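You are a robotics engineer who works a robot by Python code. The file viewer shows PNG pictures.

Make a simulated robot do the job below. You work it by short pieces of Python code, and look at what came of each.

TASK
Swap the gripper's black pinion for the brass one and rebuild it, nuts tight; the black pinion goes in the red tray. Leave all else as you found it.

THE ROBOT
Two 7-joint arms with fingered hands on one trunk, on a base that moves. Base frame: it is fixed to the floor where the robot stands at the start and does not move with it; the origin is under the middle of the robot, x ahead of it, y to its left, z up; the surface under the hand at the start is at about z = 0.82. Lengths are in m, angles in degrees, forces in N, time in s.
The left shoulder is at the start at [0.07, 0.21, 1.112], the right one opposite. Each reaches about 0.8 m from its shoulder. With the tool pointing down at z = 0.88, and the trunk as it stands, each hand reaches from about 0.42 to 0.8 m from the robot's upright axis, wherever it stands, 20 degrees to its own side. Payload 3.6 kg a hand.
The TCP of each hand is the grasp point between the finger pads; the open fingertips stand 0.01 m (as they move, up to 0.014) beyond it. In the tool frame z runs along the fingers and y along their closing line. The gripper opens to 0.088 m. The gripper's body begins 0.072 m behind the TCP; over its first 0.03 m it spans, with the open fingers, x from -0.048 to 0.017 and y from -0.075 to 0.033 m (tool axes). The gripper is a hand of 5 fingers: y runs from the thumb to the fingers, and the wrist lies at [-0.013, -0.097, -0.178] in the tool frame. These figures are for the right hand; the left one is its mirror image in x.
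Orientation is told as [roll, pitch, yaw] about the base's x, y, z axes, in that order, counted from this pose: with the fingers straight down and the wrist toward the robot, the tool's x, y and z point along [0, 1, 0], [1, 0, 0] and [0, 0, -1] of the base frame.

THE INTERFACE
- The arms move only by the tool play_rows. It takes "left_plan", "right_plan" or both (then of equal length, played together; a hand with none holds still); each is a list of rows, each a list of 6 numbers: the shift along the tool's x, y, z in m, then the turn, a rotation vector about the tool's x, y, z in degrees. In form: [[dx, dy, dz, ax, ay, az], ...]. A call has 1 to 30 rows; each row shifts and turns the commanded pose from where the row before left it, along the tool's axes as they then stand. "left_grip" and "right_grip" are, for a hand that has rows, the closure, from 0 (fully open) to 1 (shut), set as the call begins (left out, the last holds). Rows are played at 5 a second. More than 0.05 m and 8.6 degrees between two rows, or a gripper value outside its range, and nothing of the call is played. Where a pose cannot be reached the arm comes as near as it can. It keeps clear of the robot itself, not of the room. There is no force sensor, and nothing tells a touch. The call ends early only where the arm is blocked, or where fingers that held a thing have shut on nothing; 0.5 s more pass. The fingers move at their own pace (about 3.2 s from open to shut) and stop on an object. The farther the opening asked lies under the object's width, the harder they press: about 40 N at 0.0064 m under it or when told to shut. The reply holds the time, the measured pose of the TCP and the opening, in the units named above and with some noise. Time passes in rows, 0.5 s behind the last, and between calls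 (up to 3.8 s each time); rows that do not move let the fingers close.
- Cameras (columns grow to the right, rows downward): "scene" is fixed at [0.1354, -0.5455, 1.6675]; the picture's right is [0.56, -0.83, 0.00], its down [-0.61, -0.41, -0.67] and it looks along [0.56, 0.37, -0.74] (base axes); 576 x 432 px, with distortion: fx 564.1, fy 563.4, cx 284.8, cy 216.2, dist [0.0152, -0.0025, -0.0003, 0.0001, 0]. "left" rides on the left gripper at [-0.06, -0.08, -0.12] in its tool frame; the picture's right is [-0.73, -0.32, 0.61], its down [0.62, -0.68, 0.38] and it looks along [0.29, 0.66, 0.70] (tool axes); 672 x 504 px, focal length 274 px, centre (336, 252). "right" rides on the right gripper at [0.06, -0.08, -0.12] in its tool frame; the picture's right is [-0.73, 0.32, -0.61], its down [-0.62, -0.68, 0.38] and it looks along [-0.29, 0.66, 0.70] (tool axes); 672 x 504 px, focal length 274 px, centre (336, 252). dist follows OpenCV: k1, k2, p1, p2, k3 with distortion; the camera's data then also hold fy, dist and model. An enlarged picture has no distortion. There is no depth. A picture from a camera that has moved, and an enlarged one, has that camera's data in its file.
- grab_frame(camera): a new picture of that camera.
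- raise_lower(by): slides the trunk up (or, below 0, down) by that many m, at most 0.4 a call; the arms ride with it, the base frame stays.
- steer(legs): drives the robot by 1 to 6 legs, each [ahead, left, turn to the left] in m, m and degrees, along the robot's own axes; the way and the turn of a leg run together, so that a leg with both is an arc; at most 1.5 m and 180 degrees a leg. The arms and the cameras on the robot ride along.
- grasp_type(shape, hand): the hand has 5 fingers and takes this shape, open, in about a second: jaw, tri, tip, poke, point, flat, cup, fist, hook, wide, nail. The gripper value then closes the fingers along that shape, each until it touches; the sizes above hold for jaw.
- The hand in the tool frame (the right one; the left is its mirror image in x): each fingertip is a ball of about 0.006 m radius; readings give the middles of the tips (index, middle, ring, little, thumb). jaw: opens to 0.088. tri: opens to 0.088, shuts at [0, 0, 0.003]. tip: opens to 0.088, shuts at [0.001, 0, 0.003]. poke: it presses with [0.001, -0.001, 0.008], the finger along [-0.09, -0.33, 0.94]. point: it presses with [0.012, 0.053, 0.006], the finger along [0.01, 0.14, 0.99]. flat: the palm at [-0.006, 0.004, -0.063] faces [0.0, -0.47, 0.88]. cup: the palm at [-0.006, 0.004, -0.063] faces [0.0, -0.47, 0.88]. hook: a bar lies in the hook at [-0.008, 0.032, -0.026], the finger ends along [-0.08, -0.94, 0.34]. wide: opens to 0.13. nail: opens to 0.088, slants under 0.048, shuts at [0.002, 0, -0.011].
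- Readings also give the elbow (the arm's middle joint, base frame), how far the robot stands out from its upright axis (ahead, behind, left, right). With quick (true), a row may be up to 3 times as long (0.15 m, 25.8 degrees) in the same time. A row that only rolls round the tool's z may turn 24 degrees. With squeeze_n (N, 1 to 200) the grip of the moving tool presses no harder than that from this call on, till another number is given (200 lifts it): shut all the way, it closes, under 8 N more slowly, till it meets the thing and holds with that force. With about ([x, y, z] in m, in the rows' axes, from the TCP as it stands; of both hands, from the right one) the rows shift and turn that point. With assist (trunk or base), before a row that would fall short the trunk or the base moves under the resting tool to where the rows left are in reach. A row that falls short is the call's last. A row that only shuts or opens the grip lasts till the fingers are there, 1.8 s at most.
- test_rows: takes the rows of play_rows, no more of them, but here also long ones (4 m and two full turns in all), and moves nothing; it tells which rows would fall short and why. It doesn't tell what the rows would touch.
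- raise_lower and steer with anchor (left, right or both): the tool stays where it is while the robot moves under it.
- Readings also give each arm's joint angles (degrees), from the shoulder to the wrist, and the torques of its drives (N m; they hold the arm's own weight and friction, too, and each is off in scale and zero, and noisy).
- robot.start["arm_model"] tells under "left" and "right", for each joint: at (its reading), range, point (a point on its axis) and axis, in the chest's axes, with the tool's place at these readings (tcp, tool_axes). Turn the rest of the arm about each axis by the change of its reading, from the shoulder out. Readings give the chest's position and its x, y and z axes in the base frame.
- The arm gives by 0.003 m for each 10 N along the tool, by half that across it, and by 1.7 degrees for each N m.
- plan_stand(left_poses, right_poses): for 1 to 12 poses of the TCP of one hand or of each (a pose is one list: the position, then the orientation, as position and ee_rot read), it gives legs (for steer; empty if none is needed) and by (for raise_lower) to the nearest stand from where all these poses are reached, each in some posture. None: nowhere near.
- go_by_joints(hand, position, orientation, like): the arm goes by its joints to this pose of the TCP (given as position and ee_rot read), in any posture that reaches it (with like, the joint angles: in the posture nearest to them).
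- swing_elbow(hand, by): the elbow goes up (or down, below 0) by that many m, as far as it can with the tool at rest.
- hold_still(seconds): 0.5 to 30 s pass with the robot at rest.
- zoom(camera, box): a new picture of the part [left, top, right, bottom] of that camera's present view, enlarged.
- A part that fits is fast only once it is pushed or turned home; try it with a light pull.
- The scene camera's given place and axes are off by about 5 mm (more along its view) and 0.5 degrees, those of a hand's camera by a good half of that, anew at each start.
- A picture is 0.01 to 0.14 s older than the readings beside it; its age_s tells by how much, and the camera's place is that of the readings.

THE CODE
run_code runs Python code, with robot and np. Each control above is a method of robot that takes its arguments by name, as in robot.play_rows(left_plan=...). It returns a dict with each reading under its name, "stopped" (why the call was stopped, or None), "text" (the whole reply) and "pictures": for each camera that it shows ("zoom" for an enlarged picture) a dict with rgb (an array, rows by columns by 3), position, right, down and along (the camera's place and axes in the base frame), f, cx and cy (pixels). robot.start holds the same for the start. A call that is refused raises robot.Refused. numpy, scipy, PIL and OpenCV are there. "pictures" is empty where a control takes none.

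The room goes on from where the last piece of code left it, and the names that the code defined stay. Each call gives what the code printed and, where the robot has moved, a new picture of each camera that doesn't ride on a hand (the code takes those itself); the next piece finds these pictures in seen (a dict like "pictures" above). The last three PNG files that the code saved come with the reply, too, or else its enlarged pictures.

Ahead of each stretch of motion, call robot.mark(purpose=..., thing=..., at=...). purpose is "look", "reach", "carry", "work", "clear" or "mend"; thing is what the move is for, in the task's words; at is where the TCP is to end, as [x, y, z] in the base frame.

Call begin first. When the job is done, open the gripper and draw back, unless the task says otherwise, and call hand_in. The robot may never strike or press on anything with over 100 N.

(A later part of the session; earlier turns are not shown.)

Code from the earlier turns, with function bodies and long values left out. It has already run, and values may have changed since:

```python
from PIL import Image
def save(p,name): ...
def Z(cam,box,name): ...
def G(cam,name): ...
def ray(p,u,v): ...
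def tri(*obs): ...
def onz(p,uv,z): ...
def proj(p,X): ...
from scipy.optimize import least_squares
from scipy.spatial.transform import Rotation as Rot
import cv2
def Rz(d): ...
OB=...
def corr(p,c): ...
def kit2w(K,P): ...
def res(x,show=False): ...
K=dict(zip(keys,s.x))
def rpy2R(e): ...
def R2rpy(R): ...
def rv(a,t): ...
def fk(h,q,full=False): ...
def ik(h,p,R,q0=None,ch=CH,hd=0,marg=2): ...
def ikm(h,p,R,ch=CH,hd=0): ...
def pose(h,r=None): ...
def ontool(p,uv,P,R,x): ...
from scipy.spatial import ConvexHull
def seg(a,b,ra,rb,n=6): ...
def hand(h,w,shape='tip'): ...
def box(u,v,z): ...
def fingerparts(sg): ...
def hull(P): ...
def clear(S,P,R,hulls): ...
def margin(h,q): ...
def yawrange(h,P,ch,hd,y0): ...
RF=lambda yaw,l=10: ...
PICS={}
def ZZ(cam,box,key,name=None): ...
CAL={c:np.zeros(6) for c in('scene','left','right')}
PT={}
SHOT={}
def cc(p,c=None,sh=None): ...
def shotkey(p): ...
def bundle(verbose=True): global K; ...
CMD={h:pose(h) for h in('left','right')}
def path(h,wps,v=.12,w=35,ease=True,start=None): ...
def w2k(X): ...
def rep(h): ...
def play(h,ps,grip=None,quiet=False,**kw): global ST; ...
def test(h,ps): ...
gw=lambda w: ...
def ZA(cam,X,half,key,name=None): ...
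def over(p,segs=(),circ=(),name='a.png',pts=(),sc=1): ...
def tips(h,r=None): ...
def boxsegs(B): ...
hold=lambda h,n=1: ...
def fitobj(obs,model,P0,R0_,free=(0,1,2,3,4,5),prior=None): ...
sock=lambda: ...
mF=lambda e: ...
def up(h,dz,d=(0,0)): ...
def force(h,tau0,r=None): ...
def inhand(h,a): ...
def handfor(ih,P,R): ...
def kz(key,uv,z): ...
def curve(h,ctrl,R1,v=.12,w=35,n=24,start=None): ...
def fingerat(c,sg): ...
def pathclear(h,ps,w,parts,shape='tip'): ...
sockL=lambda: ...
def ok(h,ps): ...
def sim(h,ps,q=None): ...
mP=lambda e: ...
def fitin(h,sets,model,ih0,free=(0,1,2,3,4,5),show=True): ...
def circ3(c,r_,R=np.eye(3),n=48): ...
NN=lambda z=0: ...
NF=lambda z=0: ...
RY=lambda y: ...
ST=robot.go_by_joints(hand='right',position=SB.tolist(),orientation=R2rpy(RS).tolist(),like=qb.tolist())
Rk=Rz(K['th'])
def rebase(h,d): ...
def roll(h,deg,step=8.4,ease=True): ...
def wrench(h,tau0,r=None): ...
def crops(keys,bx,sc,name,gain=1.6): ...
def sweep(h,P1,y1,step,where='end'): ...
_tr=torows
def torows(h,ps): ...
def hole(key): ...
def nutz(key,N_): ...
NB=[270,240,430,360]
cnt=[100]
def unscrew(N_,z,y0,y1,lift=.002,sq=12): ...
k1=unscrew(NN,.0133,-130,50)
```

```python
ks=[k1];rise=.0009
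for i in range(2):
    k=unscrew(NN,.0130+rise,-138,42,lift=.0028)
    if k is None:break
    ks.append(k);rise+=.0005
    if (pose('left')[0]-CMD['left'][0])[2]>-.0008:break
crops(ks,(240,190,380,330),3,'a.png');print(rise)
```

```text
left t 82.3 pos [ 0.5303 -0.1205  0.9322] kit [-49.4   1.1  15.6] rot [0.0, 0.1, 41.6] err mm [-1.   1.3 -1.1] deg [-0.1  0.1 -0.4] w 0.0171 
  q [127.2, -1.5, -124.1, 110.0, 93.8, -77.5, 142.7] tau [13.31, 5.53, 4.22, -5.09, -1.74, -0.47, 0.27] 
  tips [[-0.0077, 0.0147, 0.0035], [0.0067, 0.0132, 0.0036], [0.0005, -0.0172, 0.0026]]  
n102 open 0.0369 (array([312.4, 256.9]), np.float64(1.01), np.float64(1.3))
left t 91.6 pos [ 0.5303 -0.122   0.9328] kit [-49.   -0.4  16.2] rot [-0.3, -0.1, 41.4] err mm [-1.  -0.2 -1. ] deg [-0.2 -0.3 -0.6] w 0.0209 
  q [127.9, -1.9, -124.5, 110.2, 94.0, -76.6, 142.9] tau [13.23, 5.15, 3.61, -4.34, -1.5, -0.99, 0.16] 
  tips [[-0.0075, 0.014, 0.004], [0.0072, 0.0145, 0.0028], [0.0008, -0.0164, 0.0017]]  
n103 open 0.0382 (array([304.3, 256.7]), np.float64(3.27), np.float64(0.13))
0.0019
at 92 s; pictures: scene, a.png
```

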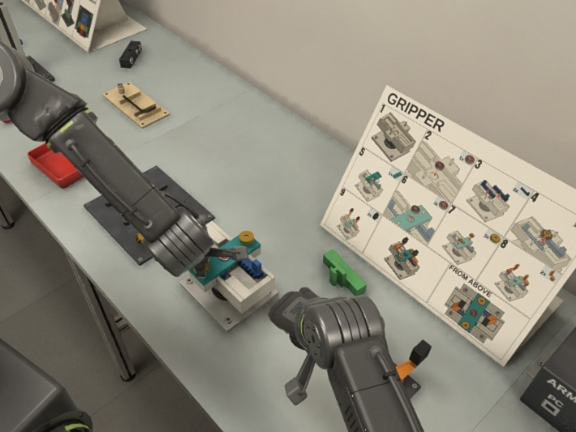

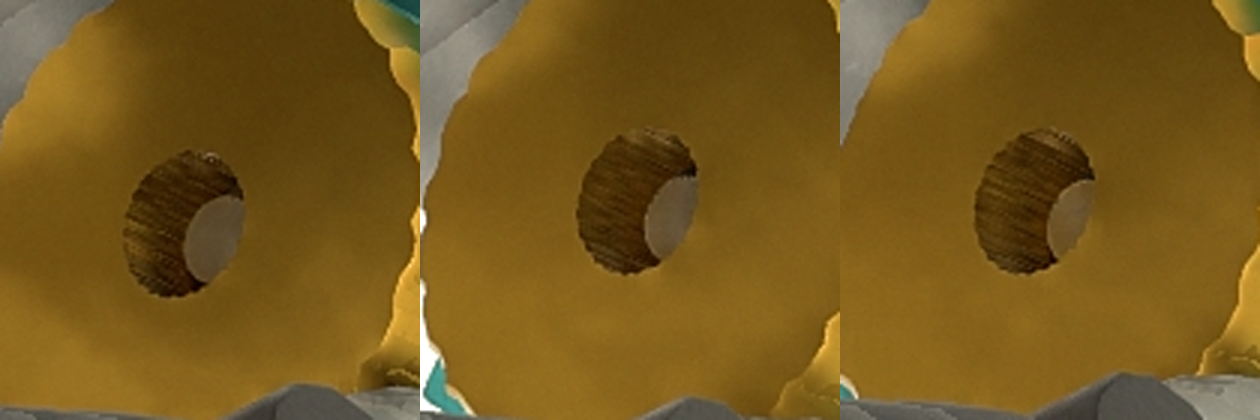

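```python
def stud(key):
    im=PICS[key]['rgb'].astype(float);R_,G_,B__=im[...,0],im[...,1],im[...,2]
    yel=((R_>1.12*G_)&(G_>1.7*B__)&(R_>20)).astype(np.uint8);n,lab,st,ce=cv2.connectedComponentsWithStats(cv2.morphologyEx(yel,cv2.MORPH_OPEN,np.ones((3,3))));m=(lab==1+st[1:,4].argmax())
    from scipy.ndimage import binary_fill_holes
    g=binary_fill_holes(m)&(B__>.3*R_)&(R_>50);g=cv2.morphologyEx(g.astype(np.uint8),cv2.MORPH_OPEN,np.ones((2,2)))
    n,lab,st,ce=cv2.connectedComponentsWithStats(g)
    return 0 if n<2 else int(st[1:,4].max())
print([stud(k) for k in['l25','l26','l27']+ks])
ks=ks[-1:]
for i in range(2):
    a0=stud(ks[-1]);k=unscrew(NN,.0130+rise,-138,42,lift=.0028)
    if k is None:break
    ks.append(k);rise+=.0005;print('stud area',stud(k))
    if stud(k)<a0-140:break
crops(ks,(240,190,380,330),3,'a.png');print(rise)
```

```text
[559, 620, 500, 421, 355, 248]
left t 101.5 pos [ 0.5307 -0.1235  0.9328] kit [-48.3  -1.8  16.2] rot [0.0, -0.1, 41.6] err mm [-0.6 -1.7 -1.5] deg [ 0.1 -0.1 -0.4] w 0.0186 
  q [126.1, -1.3, -123.0, 109.5, 93.1, -79.1, 142.7] tau [13.39, 4.94, 4.09, -4.81, -1.78, -0.57, 0.16] 
  tips [[-0.0066, 0.0147, 0.0031], [0.0082, 0.0153, 0.003], [0.0004, -0.016, 0.0017]]  
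n104 open 0.0385 (array([299.2, 258.3]), np.float64(1.99), np.float64(1.4))
stud area 190
left t 111.5 pos [ 0.5313 -0.1225  0.9329] kit [-47.9  -0.7  16.3] rot [0.0, -0.2, 41.6] err mm [-0.  -0.7 -1.9] deg [ 0.1 -0.1 -0.4] w 0.0179 
  q [127.1, -1.7, -123.8, 109.7, 93.7, -78.0, 142.5] tau [12.84, 4.5, 4.31, -4.5, -1.45, -0.38, 0.15] 
  tips [[-0.0065, 0.0136, 0.003], [0.0068, 0.0133, 0.0031], [0.0009, -0.0164, 0.0015]]  
n105 open 0.0384 (array([301.9, 259.5]), np.float64(1.12), np.float64(1.79))
stud area 62
0.0029000000000000002
at 111 s; pictures: scene, a.png
```

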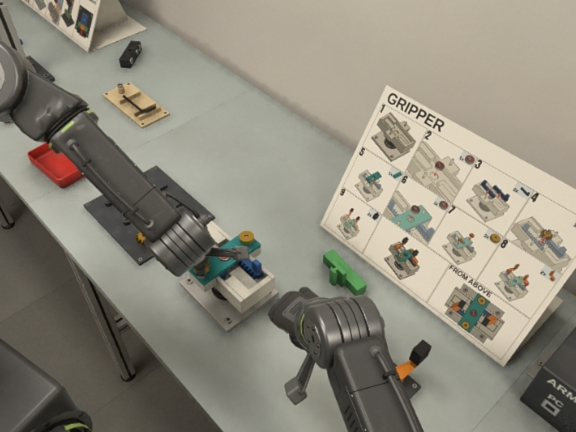

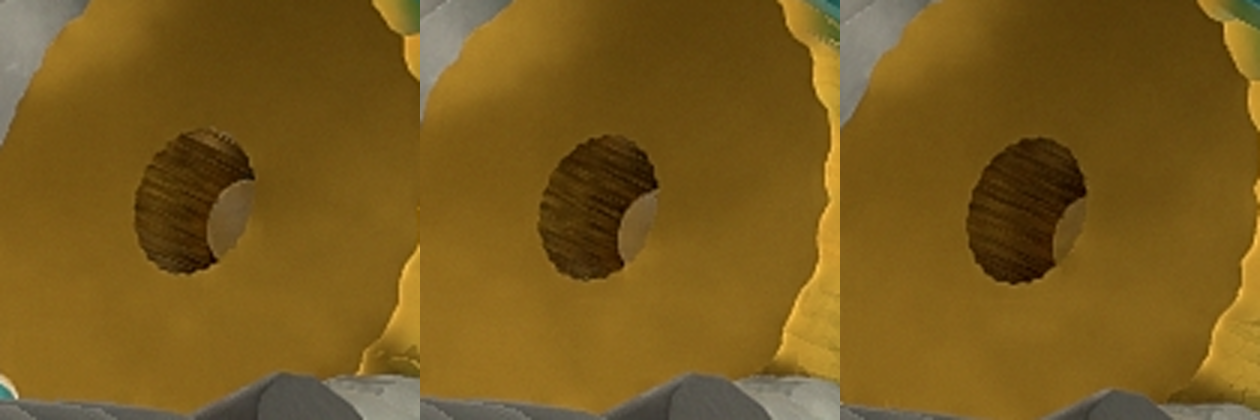

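```python
ZA('right',NN(.015),56,'r28')
k=unscrew(NN,.0132+rise,-138,42,lift=.004);rise+=.0005;print(stud(k))
ZA('right',NN(.015),56,'r29')
crops([ks[-1],k],(200,130,440,370),2.5,'a.png');crops(['r27','r28','r29'],(200,170,440,370),2,'b.png',1.2)
```

```text
left t 121.4 pos [ 0.5312 -0.1205  0.9335] kit [-48.5   1.3  16.9] rot [-0.1, -0.1, 42.0] err mm [-0.1  1.3 -3.2] deg [-0.  -0.1 -0. ] w 0.0176 
  q [127.4, -1.5, -123.9, 109.9, 94.1, -77.8, 142.7] tau [13.9, 4.61, 4.38, -4.02, -1.47, -0.63, 0.18] 
  tips [[-0.0063, 0.0148, 0.0027], [0.0085, 0.0142, 0.0039], [0.0008, -0.0172, 0.0025]]  
n106 open 0.0379 (array([312.4, 259.6]), np.float64(1.34), np.float64(1.38))
100
at 121 s; pictures: scene, a.png, b.png
```

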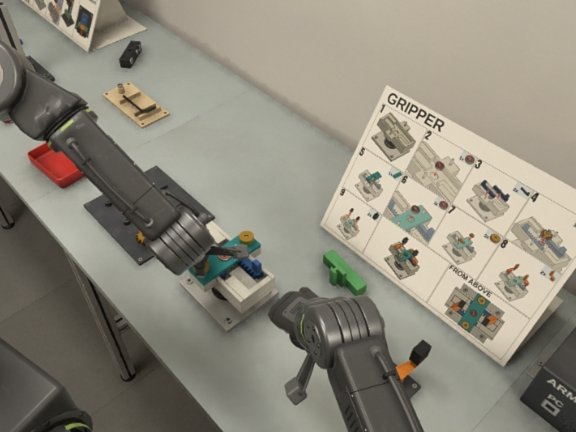

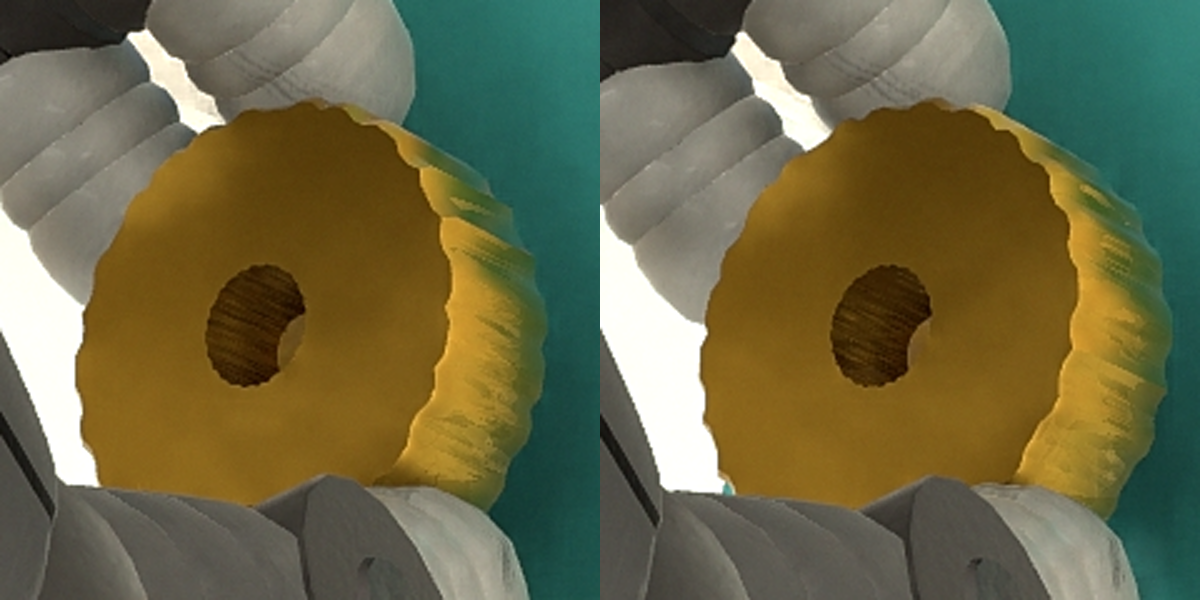

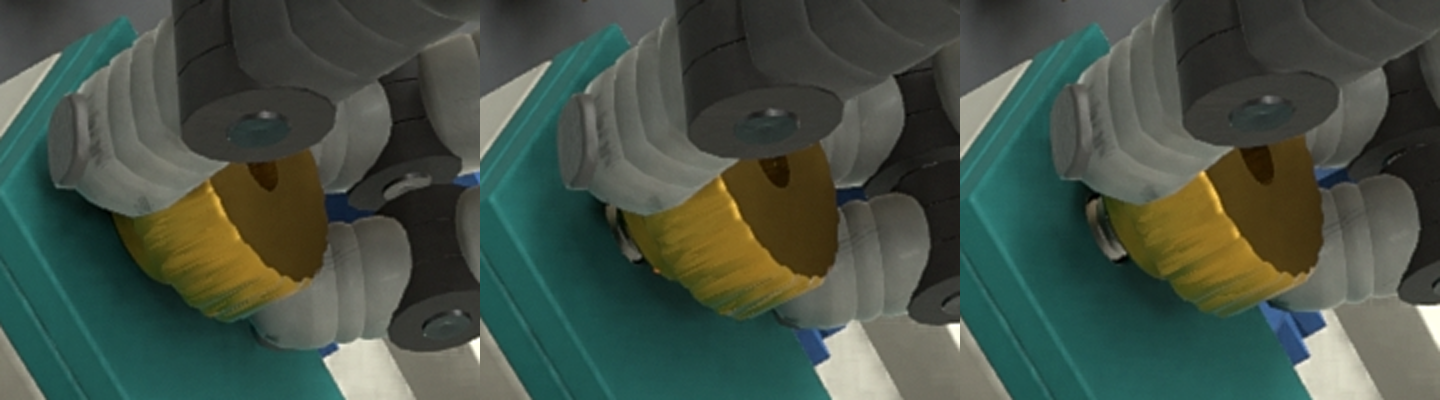

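```python
rk=[]
for i in range(3):
    k=unscrew(NN,.0132+rise,-138,42,lift=.004)
    if k is None:break
    rise+=.0005;ZA('right',NN(.015),56,'r'+k);rk.append('r'+k)
    if (pose('left')[0]-CMD['left'][0])[2]>-.0016:break
crops(rk,(200,170,440,370),2,'b.png',1.2);save(PICS[k],'a.png');print(rise)
```

```text
left t 131.0 pos [ 0.5314 -0.1203  0.9347] kit [-48.4   1.5  18.1] rot [-0.3, -0.1, 41.8] err mm [ 0.1  1.5 -2.5] deg [-0.2 -0.3 -0.2] w 0.018 
  q [127.5, -1.5, -123.8, 109.8, 94.1, -77.6, 142.5] tau [14.58, 4.94, 4.19, -5.1, -1.72, -0.61, 0.27] 
  tips [[-0.0069, 0.0141, 0.0039], [0.0081, 0.0136, 0.0024], [0.0002, -0.0169, 0.0017]]  
n107 open 0.0378 (array([307.2, 264.8]), np.float64(1.03), np.float64(1.74))
left t 140.5 pos [ 0.5308 -0.1226  0.9369] kit [-48.4  -0.9  20.3] rot [-0.2, 0.1, 41.7] err mm [-0.5 -0.8 -0.8] deg [-0.2 -0.1 -0.3] w 0.0174 
  q [127.4, -1.2, -123.3, 109.8, 94.1, -78.3, 142.3] tau [10.66, 3.82, 4.47, -2.71, -0.53, -0.15, -0.05] 
  tips [[-0.0076, 0.0139, 0.0029], [0.0073, 0.0137, 0.0026], [-0.0006, -0.0172, 0.0025]]  
n108 open 0.0379 (array([305. , 258.6]), np.float64(7.3), np.float64(0.9))
0.0044
at 140 s; pictures: scene, b.png, a.png
```

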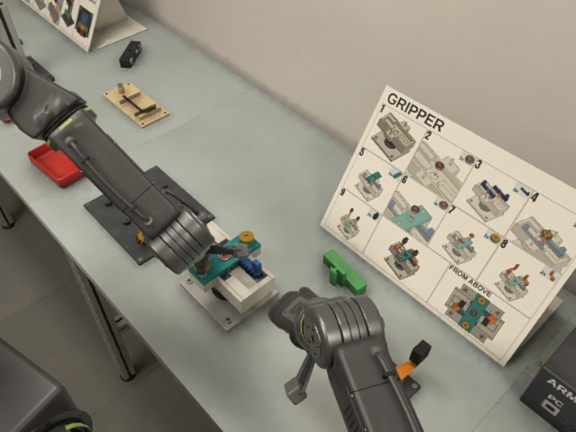

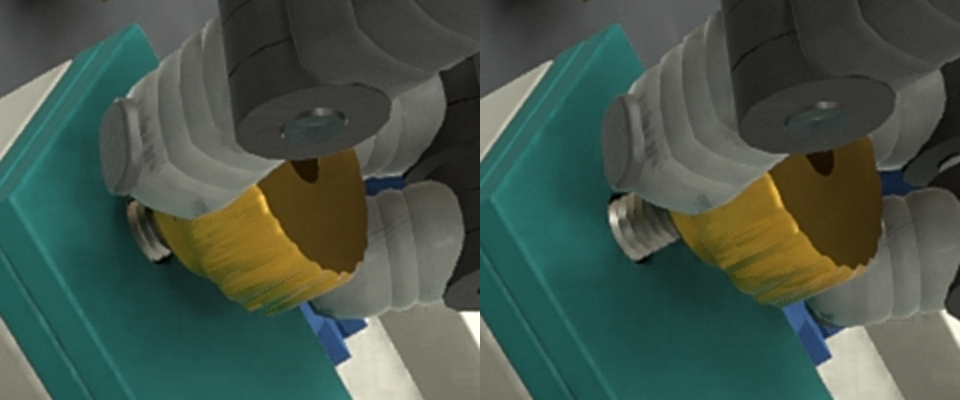

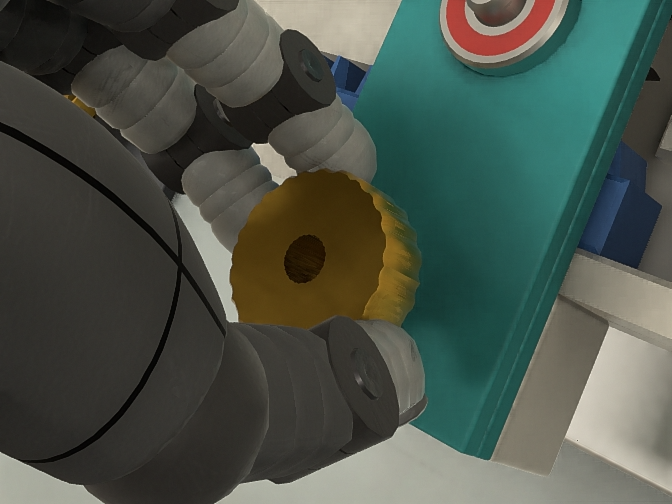

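```python
robot.mark(purpose='carry',thing="near nut",at=(PT['postB']+[0,0,.011]).tolist())
play('left',path('left',[up('left',.022)],v=.03))
ZZ('left',NB,'l30','a.png');ZA('right',NN(.025),56,'r30','b.png');ZA('scene',NN(.025),48,'s30','c.png')
```

```text
left t 142.0 pos [ 0.532  -0.1234  0.9605] kit [-47.   -1.4  43.9] rot [-0.1, 0.2, 41.8] err mm [ 0.7 -1.6  0.8] deg [-0.2  0.1 -0.2] w 0.0185 
  q [132.6, -1.5, -124.0, 109.5, 98.8, -76.3, 139.0] tau [10.84, 4.61, 2.96, -2.9, -0.46, -0.45, -0.04] 
  tips [[-0.0069, 0.0138, 0.0037], [0.0073, 0.0137, 0.0026], [-0.0006, -0.0172, 0.0025]]
at 142 s; pictures: scene, a.png, b.png, c.png
```

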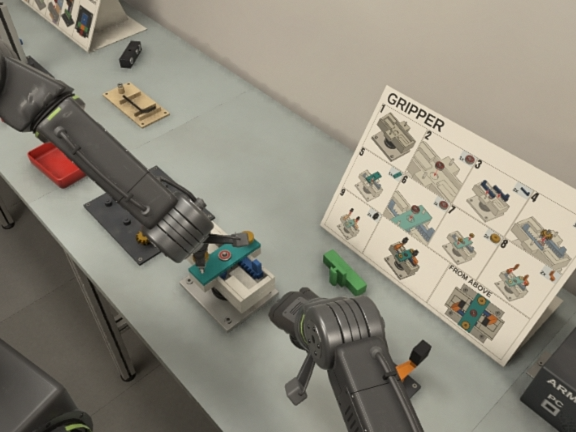

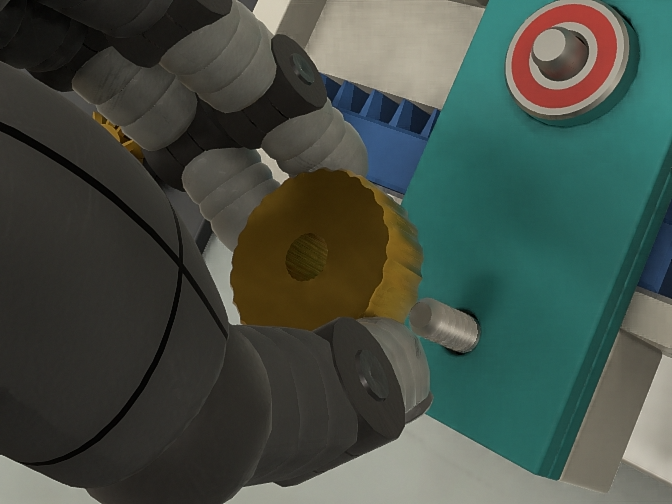

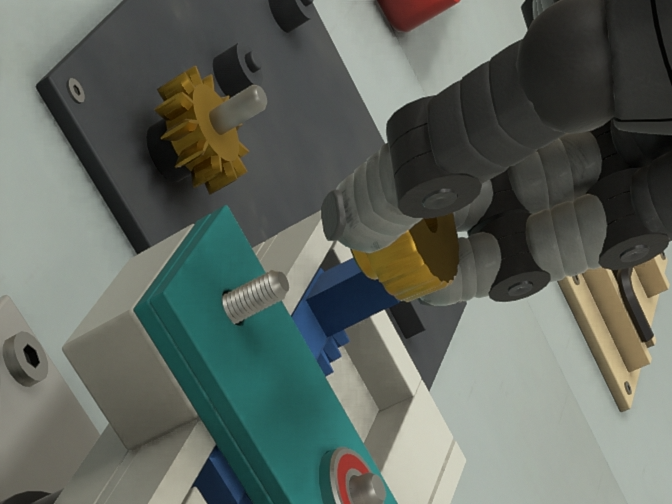

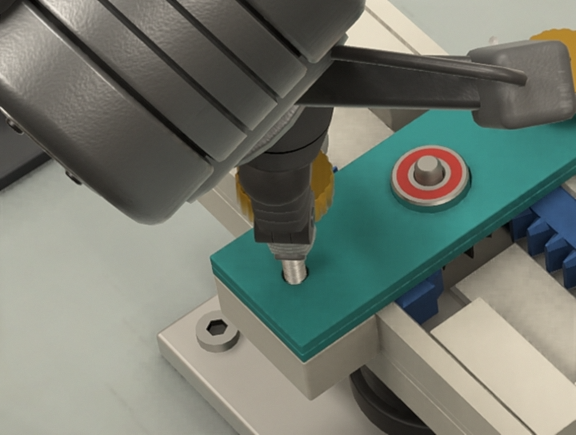

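```python
from scipy.ndimage import binary_fill_holes
def yellow(key,seed):
    im=cv2.GaussianBlur(PICS[key]['rgb'].astype(float),(0,0),.6);R_,G_,B__=im[...,0],im[...,1],im[...,2]
    y=((R_>.7*G_)&(G_>1.75*B__)&(R_>18)&(R_<2.2*G_)).astype(np.uint8);y=cv2.morphologyEx(y,cv2.MORPH_OPEN,np.ones((3,3)))
    n,lab,st,ce=cv2.connectedComponentsWithStats(y);ids=[i for i in range(1,n) if st[i,4]>400];i=min(ids,key=lambda i:np.linalg.norm(ce[i]-seed))
    m=binary_fill_holes(lab==i).astype(np.uint8);c=max(cv2.findContours(m,cv2.RETR_EXTERNAL,cv2.CHAIN_APPROX_NONE)[0],key=len)[:,0].astype(float)+.5
    return m,c
def convexpts(c,tol=2.5):
    H=ConvexHull(c).equations;return c[(c@H[:,:2].T+H[:,2]).max(1)>-tol]
def projN(p,X):
    v=X-p['position'];z=v@p['along'];return np.c_[p['cx']+p['f']*(v@p['right'])/z,p['cy']+p['f']*(v@p['down'])/z]
ND=dict(r=.0129,t=.0083)
ang=np.linspace(0,2*np.pi,60,endpoint=False);CIR=np.c_[np.cos(ang),np.sin(ang),0*ang]
def nutpts(r=None,t=None):
    r=r or ND['r'];t=t or ND['t'];return np.r_[CIR*r,CIR*r-[0,0,t],CIR*.0065-[0,0,.0144]]
def sd2(p,X,c):
    H=ConvexHull(projN(p,X)).equations;return (c@H[:,:2].T+H[:,2]).max(1)
def fitnut(views,P0,dims=False,show=None,tilt=True):
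    data=[]
    for k,hc in views:
        p=cc(PICS[k],None,SHOT.get(shotkey(PICS[k])));m,c=yellow(k,proj(p,P0));data.append((p,convexpts(c)[::2],hc))
    def un(x): return P0+x[:3],Rot.from_rotvec(Rk@[x[3],x[4],0] if tilt and not dims else [0,0,0]).as_matrix()
    def f(x):
        P,R=un(x);X=P+(nutpts(ND['r']+x[3],ND['t']+x[4]) if dims else nutpts())@R.T;r=[]
        for p,c,hc in data:
            r+=list(sd2(p,X,c)+.5)
            if hc is not None:r+=list(np.repeat(proj(p,P)-hc,40))
        return np.array(r)
    s=least_squares(f,np.zeros(5),x_scale=[1e-3]*3+([1e-3]*2 if dims else [.03]*2),diff_step=None,loss='soft_l1',f_scale=1)
    s=least_squares(f,s.x,x_scale=[1e-3]*3+([1e-3]*2 if dims else [.03]*2),loss='cauchy',f_scale=1.5);P,R=un(s.x)
    print('top kit',(w2k(P)*1e3).round(1),'dims' if dims else 'tilt',s.x[3:]*1e3 if dims else np.degrees(s.x[3:]).round(1),'med',np.median(abs(s.fun)).round(2))
    if show:
        for (k,_),nm in zip(views,show):over(PICS[k],circ3(P,ND['r'],R)+circ3(P-R[:,2]*ND['t'],ND['r'],R)+circ3(P-R[:,2]*.0144,.0065,R)+circ3(P,.0032,R),name=nm)
    return P,R
fitnut([('l24',hole('l24')),('r21',(301,111)),('r14b',(268,298)),('r5',(196,77))],NN(K['hn']),dims=True)
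for k in('l24','l27','n103','n106','n108'):fitnut([(k,hole(k))],NN(K['hn']))
fitnut([('l30',(307,257))],NN(.044))
a=fitnut([('l30',(307,257)),('r30',None)],NN(.044),show=['a.png','b.png'])
```

```text
top kit [-48.4   0.1  14.3] dims [-0.4714 -0.6697] med 1.04
top kit [-47.   -3.9   9.3] tilt [0.  0.1] med 0.7
top kit [-46.5   3.2  10.9] tilt [-1.   0.2] med 0.69
top kit [-47.9   3.3  13.8] tilt [-2.2  0.2] med 0.65
top kit [-46.7   2.   13.4] tilt [-1.3 -0. ] med 0.68
top kit [-47.2   3.6  17.5] tilt [1.3 1.8] med 0.67
top kit [-46.1   2.   40. ] tilt [1.2 3.5] med 0.65
top kit [-46.1  -0.7  43.4] tilt [-1.2  3.6] med 1.61
at 142 s; pictures: a.png, b.png
```

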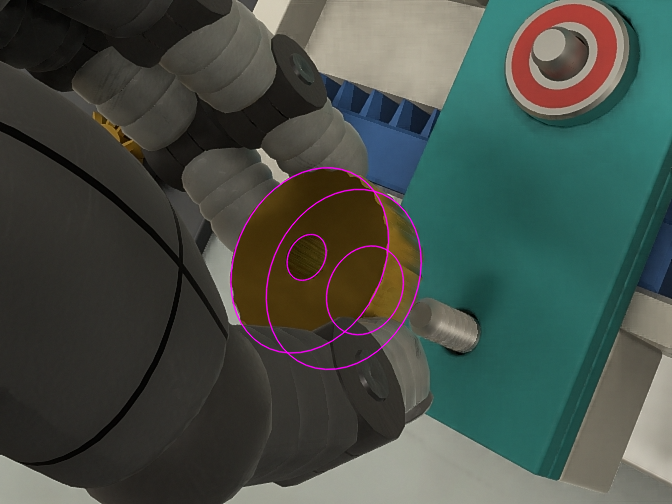

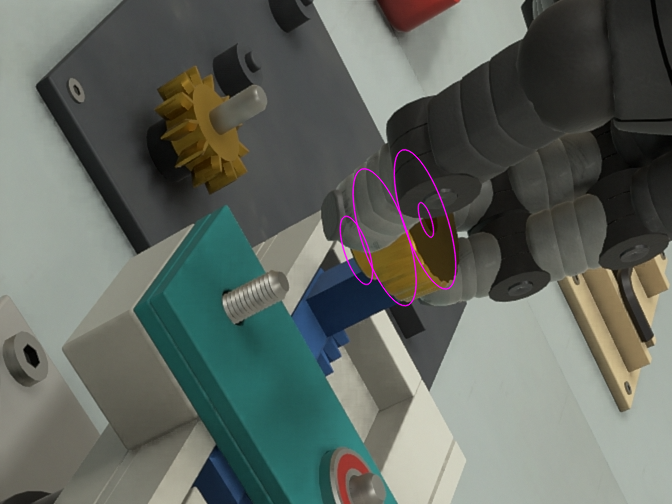

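```python
ND.update(r=.0125,t=.0078)
def nutpts(r=None,t=None):
    r=r or ND['r'];t=t or ND['t'];return np.r_[CIR*r,CIR*r-[0,0,t]]
for k in('l24','l27','n106'):fitnut([(k,hole(k))],NN(K['hn']))
fitnut([('l30',(307,257))],NN(.044))
a=fitnut([('l30',(307,257)),('r30',None)],NN(.044))
def upright(h,a,yaw):
    P,R=pose(h);t=R.T@(a[0]-P);n=R.T@a[1][:,2];Ry=RY(yaw);v=Ry@n;ax=np.cross(v,[0,0,1])
    return t,Rot.from_rotvec(ax/np.linalg.norm(ax)*np.arccos(v[2])).as_matrix()@Ry
tN,RN=upright('left',a,-10);print(tN,R2rpy(RN))
tg=(PT['postB']+[0,0,.0144+.008]-RN@tN,RN)
ps=curve('left',[CMD['left'][0]+[0,.1,.02],tg[0]+[0,-.01,.12],tg[0]],RN,v=.15)
if ok('left',ps+[(tg[0]-[0,0,.012],RN)]):
    play('left',ps[:-4]);ZZ('left',[270,200,590,440],'l31','c.png')
    play('left',ps[-4:]);ZZ('left',NB,'l32','a.png');ZA('scene',PT['postB'],48,'s32','b.png')
```

```text
top kit [-48.3  -0.3  13.7] tilt [0.2 0.2] med 0.63
top kit [-46.5  -0.5  15.2] tilt [-1.2  0.3] med 0.69
top kit [-46.6  -1.6  17.8] tilt [-1.5  0.1] med 0.72
top kit [-46.   -1.7  44.4] tilt [1.  3.6] med 0.64
top kit [-46.1  -1.1  43.7] tilt [2.  3.3] med 0.94
[-0.0007  0.0008  0.0002] [-3.9672 -0.0124 -9.9996]
left t 144.6 pos [0.5893 0.146  0.935 ] kit [-54.2 274.   18.4] rot [-2.8, 0.5, 3.7] err mm [-0.1  1.9 -3.8] deg [0.1 0.2 0.1] w 0.0168 
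  q [119.3, 68.2, -123.7, 123.0, 62.6, -58.6, 68.1] tau [8.65, -2.75, 5.71, -0.66, -0.53, 0.21, 0.0] 
  tips [[-0.0085, 0.0134, 0.0042], [0.0084, 0.0142, 0.0025], [-0.0006, -0.0172, 0.0025]]  
left t 146.4 pos [0.6067 0.2005 0.8582] kit [-50.1 331.  -58.4] rot [-4.2, 0.1, -10.1] err mm [ 1.   0.5 -2.1] deg [-0.2  0.2 -0.1] w 0.0175 
  q [103.5, 74.1, -120.2, 109.9, 68.4, -38.5, 37.9] tau [9.06, -1.72, 5.78, 0.44, -0.34, 0.29, 0.05] 
  tips [[-0.0066, 0.0143, 0.0037], [0.0067, 0.0133, 0.0027], [-0.0008, -0.0186, 0.0019]]
at 146 s; pictures: scene, c.png, a.png, b.png
```

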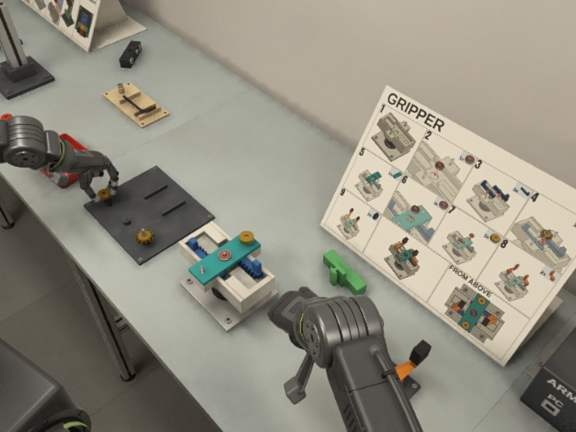

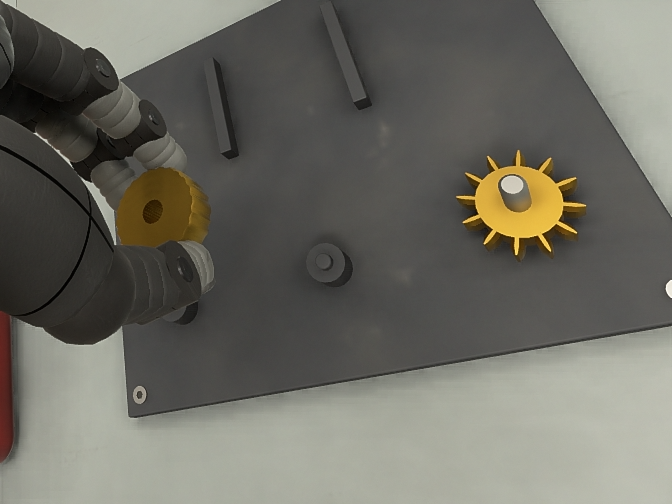

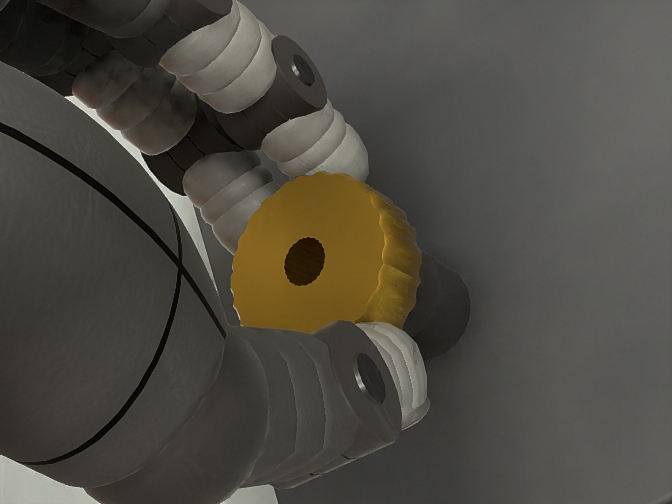

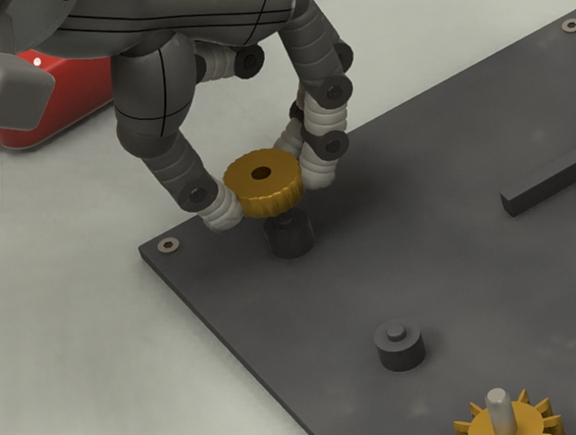

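```python
OB['l31']=[('bnl',139,394),('postA',323,261),('brass',512,184)];OB['s32']=[('bnl',168,245),('postA',396,329),('brass',498,395)]
OB['r30']=[('bnr',77,90),('brass',261,98),('postA',257,60),('bfl',628,388),('-bu,bv,bz',31,356),('0,0,hs',379,487),('hu,hv,hz',466,461)]
bundle(False);Rk=Rz(K['th']);print(PT['postA'],PT['postB'],PT['brass'],CAL)
a=fitnut([('l32',(305,261)),('s32',(261,173))],pose('left')[0])
print('hub bottom - pin top',(a[0]-a[1][:,2]*.0144-PT['postB'])*1e3)
sg_=[]
for P in(PT['postA'],PT['postB']):sg_+=circ3(P,.0026)+circ3(P-[0,0,.003],.0072)+circ3(P-[0,0,.012],.0072)
over(PICS['l32'],sg_,name='a.png');over(PICS['s32'],sg_+circ3(a[0],.0125,a[1]),name='b.png',sc=2)
```

```text
[0.5909 0.1313 0.8381] [0.607  0.199  0.8381] [0.5752 0.0655 0.8619] {'scene': array([ 0.0005,  0.0008,  0.0004,  0.0026,  0.004 , -0.    ]), 'left': array([ 0.0007,  0.0009, -0.0015, -0.0002, -0.0002,  0.0006]), 'right': array([ 0.0014,  0.0016, -0.0046,  0.0055,  0.0042, -0.0053])}
top kit [-53.1 329.3 -55.4] tilt [-2.6  4.3] med 0.83
hub bottom - pin top [-4.2229  0.0872  8.5894]
at 146 s; pictures: a.png, b.png
```

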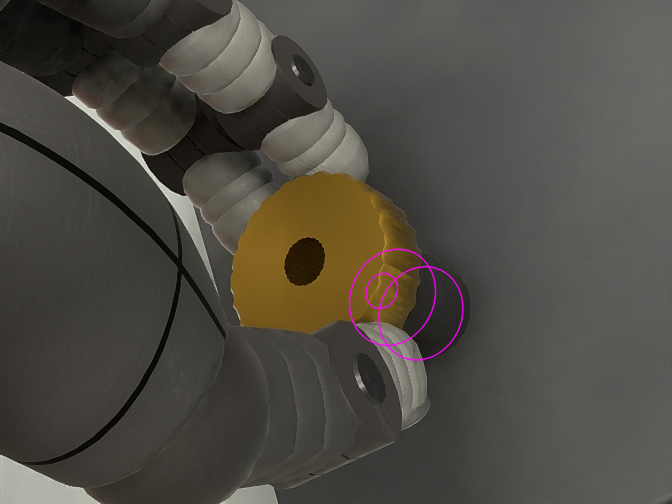

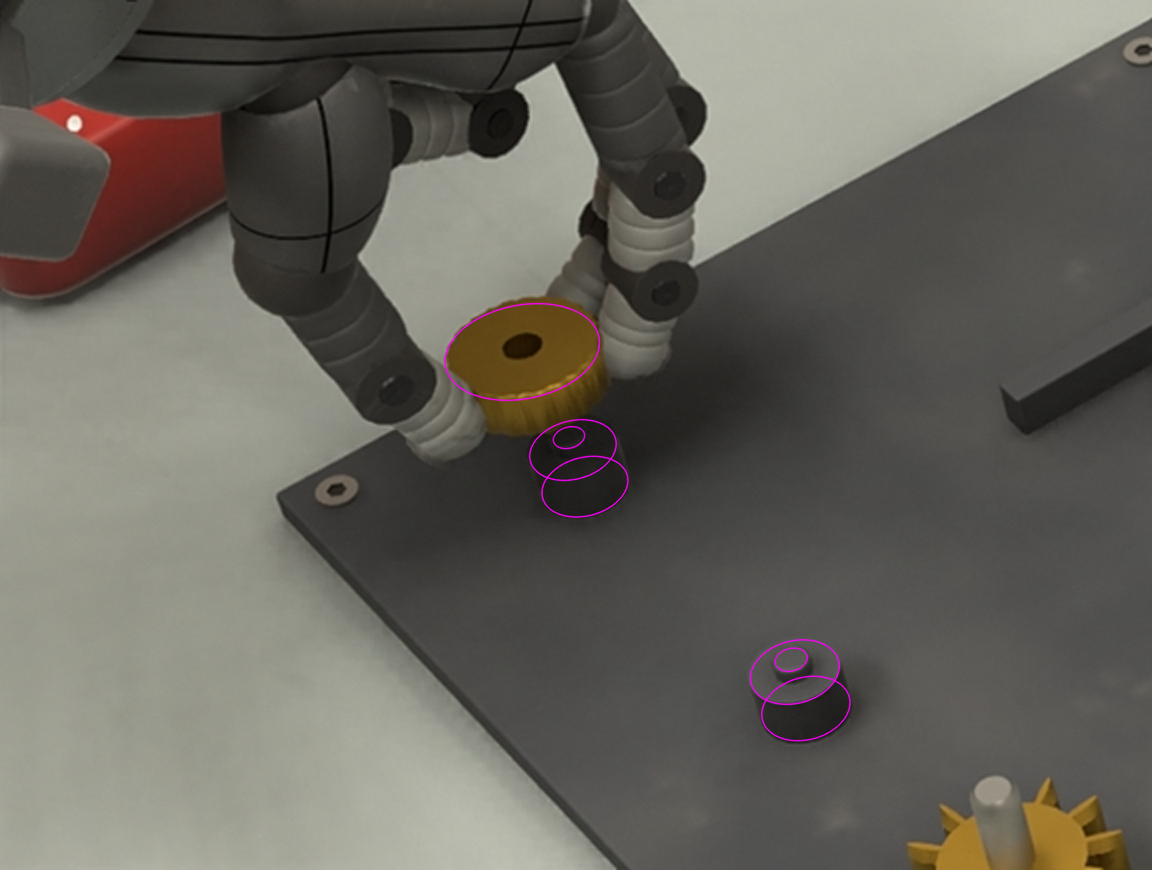

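```python
ZZ('left',NB,'l33');ZA('scene',PT['postB'],48,'s33');ZZ('left',[270,200,670,500],'l33w','c.png');ZA('right',PT['postB'],56,'r33','b.png')
a=fitnut([('l33',hole('l33'))],pose('left')[0]);P,R=pose('left');print(R.T@(a[0]-P),hole('l33'),hole('s33'))
print('hub bottom - pin top',(a[0]-a[1][:,2]*.0144-PT['postB'])*1e3,proj(cc(PICS['s33']),a[0]),proj(cc(PICS['r33']),a[0]),proj(cc(PICS['r33']),PT['postB']),[proj(cc(PICS['l33w']),PT[k]) for k in('postA','brass','bnl','bnr')])
T=tips('left');over(PICS['s33'],circ3(a[0],.0125,a[1]),[(T[i],.006) for i in(0,1,4)],name='a.png',sc=2)
```

```text
top kit [-51.6 330.4 -58. ] tilt [-2.9  1.3] med 0.7
[-0.0005 -0.0009 -0.0001] [304.7562 261.6547] None
hub bottom - pin top [-1.7889  0.5731  5.9043] [265.2839 177.4677] [381.8974 214.9191] [335.0773 250.3039] [array([327.5199,  76.3056]), array([ 559.3442, -122.4518]), array([135.8028, 307.2699]), array([790.7568, -35.7686])]
at 146 s; pictures: c.png, b.png, a.png
```

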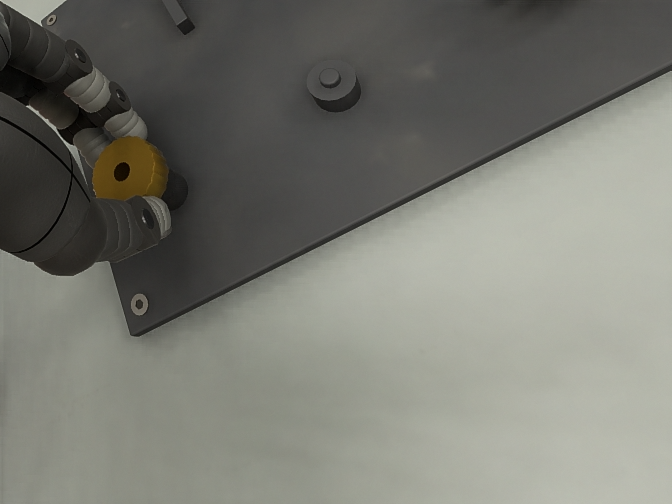

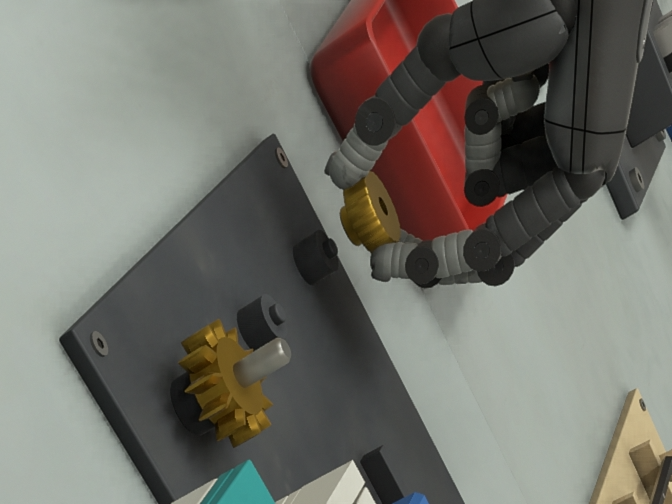

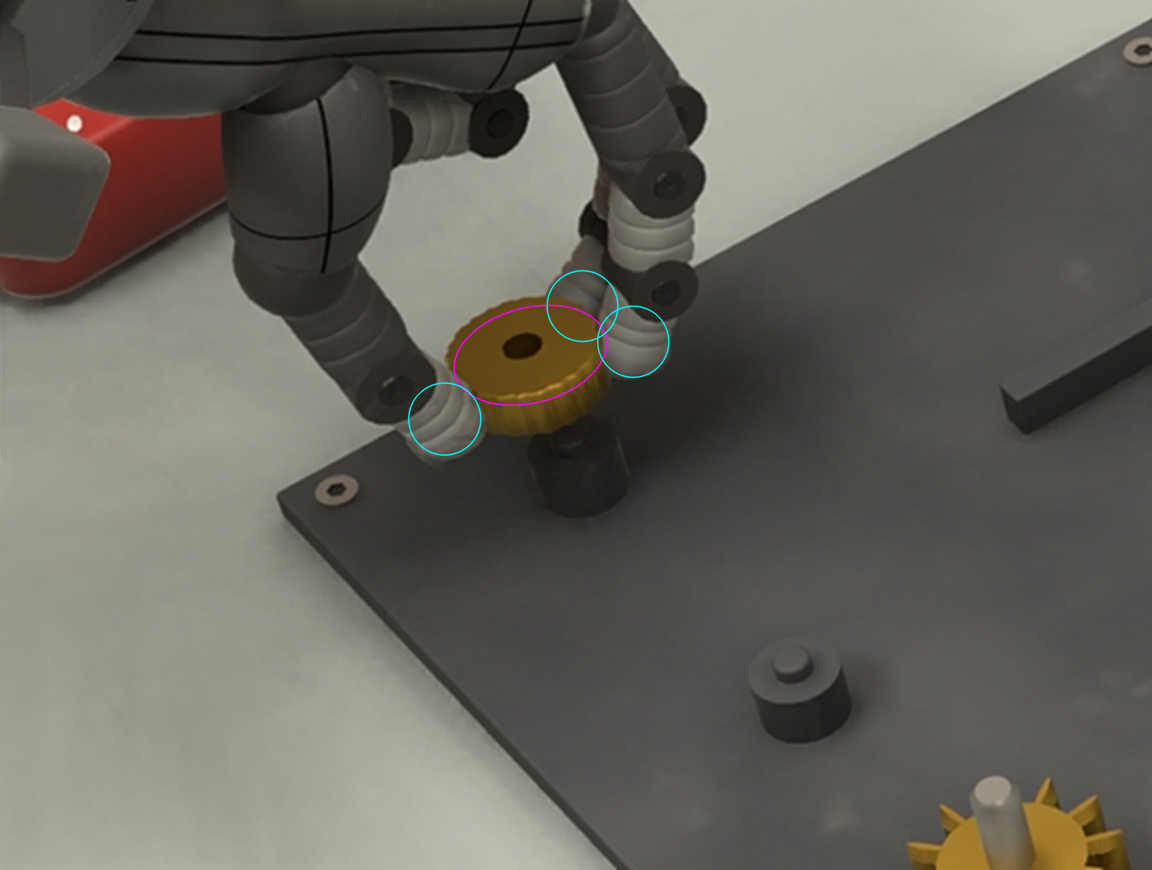

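```python
def regshot(key,ob,sp=.0006,sr=.12):
    p=PICS[key]
    X=np.array([kit2w(K,eval(e,{},K)) if ',' in e else PT[e] for e,_,_ in ob]);uv=np.array([o[1:] for o in ob],float)
    f=lambda x:np.r_[(projN(cc(p,None,x),X)-uv).ravel()/1.2,x[:3]/sp,x[3:]/np.radians(sr)]
    s=least_squares(f,np.zeros(6),x_scale=1e-3);SHOT[shotkey(p)]=s.x;print(key,'shot',(s.x[:3]*1e3).round(1),np.degrees(s.x[3:]).round(2),'res',(s.fun[:-6]*1.2).round(1))
regshot('l33w',[('postA',329,77),('bnl',139,304),('bfl',51,20)])
regshot('r33',[('bnr',100,343),('bnl',282,157),('postA',280,312),('postB',334,246),('brass',285,349)])
a=fitnut([('l33',hole('l33')),('s33',(261,173)),('r33',(383,205))],pose('left')[0],show=['a.png','b.png','c.png']);print(R.T@(a[0]-P))
print('hub bottom - pin top',(a[0]-a[1][:,2]*.0144-PT['postB'])*1e3)
def cs_(k): return cc(PICS[k],None,SHOT.get(shotkey(PICS[k])))
print(tri((cs_('l33'),hole('l33')),(cs_('s33'),(261,173)),(cs_('r33'),(383,205))),PT['postB'])
crops(['r33'],(290,150,430,300),6,'c.png')
```

```text
l33w shot [-0.7  0.1 -0.9] [-0.  -0.1  0. ] res [ 0.3 -0.9 -0.7  1.9 -0.9 -1.4]
r33 shot [0.2 0.3 0.1] [-0.09  0.05  0.03] res [ 0.3 -0.1  0.4 -0.2  0.6  0.  -1.3 -0.   0.1  0.6]
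top kit [-52.5 330.6 -56.1] tilt [-2.7  1.9] med 0.7
[-0.0004 -0.0017 -0.002 ]
hub bottom - pin top [-2.679   1.0569  7.78  ]
(array([0.6051, 0.2008, 0.8603]), [0.0002, 0.0003, 0.0002]) [0.607  0.199  0.8381]
at 146 s; pictures: a.png, b.png, c.png
```

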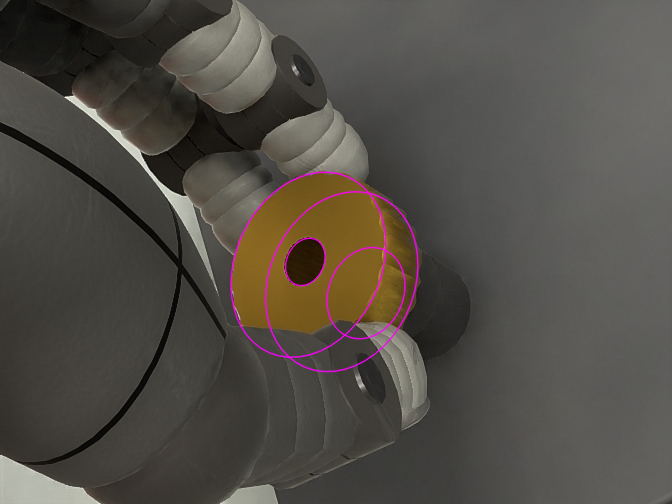

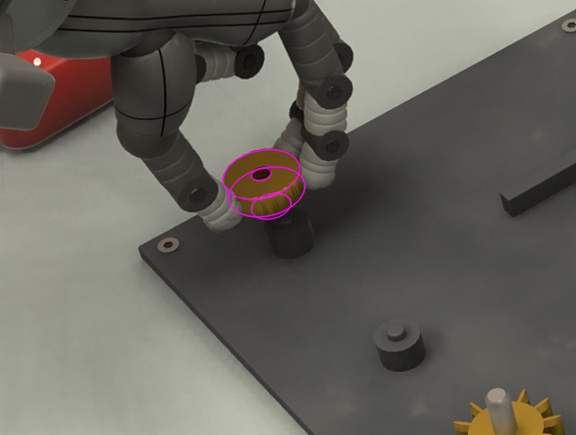

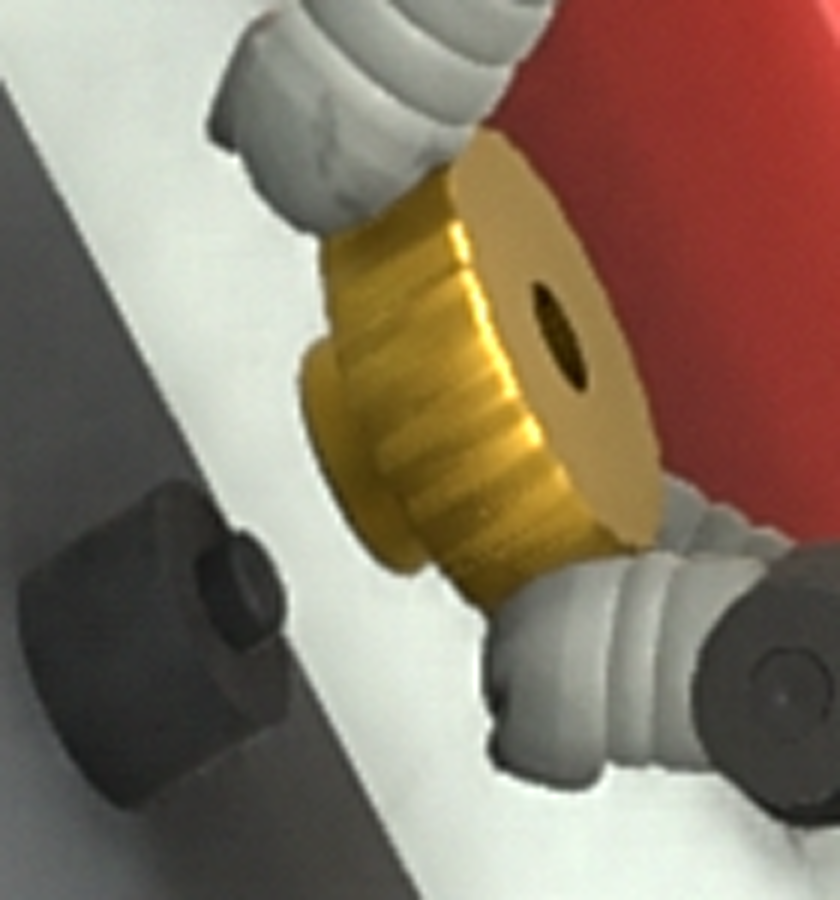

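```python
def shift(h,d,rot=None,about=None):
    P,R=CMD[h];Q=np.eye(3) if rot is None else rot
    if about is not None:
        Pm=pose(h)[0];P=P+(Q@(Pm-about)+about-Pm)
    return (P+np.array(d),Q@R)
def align(v,to=(0,0,1)):
    ax=np.cross(v,to);s=np.linalg.norm(ax);return Rot.from_rotvec(ax/s*np.arcsin(s)).as_matrix() if s>1e-9 else np.eye(3)
hb=a[0]-a[1][:,2]*.0144
play('left',path('left',[shift('left',PT['postB']+[0,0,.0015]-hb,align(a[1][:,2]),hb)],v=.015))
ZZ('left',NB,'l34');ZA('scene',PT['postB'],48,'s34');ZA('right',PT['postB'],56,'r34')
def track(k0,k1,uv,r_=9,s_=45):
    a_=PICS[k0]['rgb'];b_=PICS[k1]['rgb'];u,v=int(round(uv[0])),int(round(uv[1]))
    pa=cv2.copyMakeBorder(a_,99,99,99,99,cv2.BORDER_REPLICATE);pb=cv2.copyMakeBorder(b_,99,99,99,99,cv2.BORDER_REPLICATE);U,V=u+99,v+99
    m=cv2.matchTemplate(pb[V-r_-s_:V+r_+s_+1,U-r_-s_:U+r_+s_+1],pa[V-r_:V+r_+1,U-r_:U+r_+1],cv2.TM_CCOEFF_NORMED)
    j,i=np.unravel_index(m.argmax(),m.shape);i=min(max(i,1),m.shape[1]-2);j=min(max(j,1),m.shape[0]-2)
    sub=lambda l,c,r:.5*(l-r)/(l-2*c+r)
    if m.max()<.8:print('weak match',k1,uv,m.max())
    return np.array([uv[0]+i-s_+sub(*m[j,i-1:i+2]),uv[1]+j-s_+sub(*m[j-1:j+2,i])])
LM33=[('bnr',100,343),('postA',280,312),('brass',285,349)]
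regshot('r34',[(n,*track('r33','r34',(u,v),12,15)) for n,u,v in LM33])
a=fitnut([('l34',hole('l34')),('s34',track('s33','s34',(261,173),14)),('r34',track('r33','r34',(383,205),12))],pose('left')[0])
print('hub bottom - pin top',(a[0]-a[1][:,2]*.0144-PT['postB'])*1e3)
crops(['r34'],(280,160,420,310),5,'c.png')
```

```text
left t 147.5 pos [0.6079 0.198  0.8537] kit [-49.  328.8 -62.7] rot [-1.7, -1.9, -10.1] err mm [ 0.1 -0.4 -0.4] deg [-0.2  0.2 -0.1] w 0.0189 
  q [102.1, 73.8, -120.0, 111.5, 60.7, -38.3, 43.5] tau [8.38, -1.43, 5.89, 0.18, -0.34, 0.3, -0.02] 
  tips [[-0.0076, 0.0141, 0.0033], [0.0067, 0.0133, 0.0027], [-0.0013, -0.0167, 0.0019]]  
r34 shot [0.2 0.2 0.1] [-0.1   0.06  0.04] res [ 0.  -0.1  0.3 -0.1 -0.1  0.5]
top kit [-49.  328.2 -59.9] tilt [-1.4 -1.1] med 1.14
hub bottom - pin top [ 0.9167 -1.9614  4.0102]
at 148 s; pictures: scene, c.png
```

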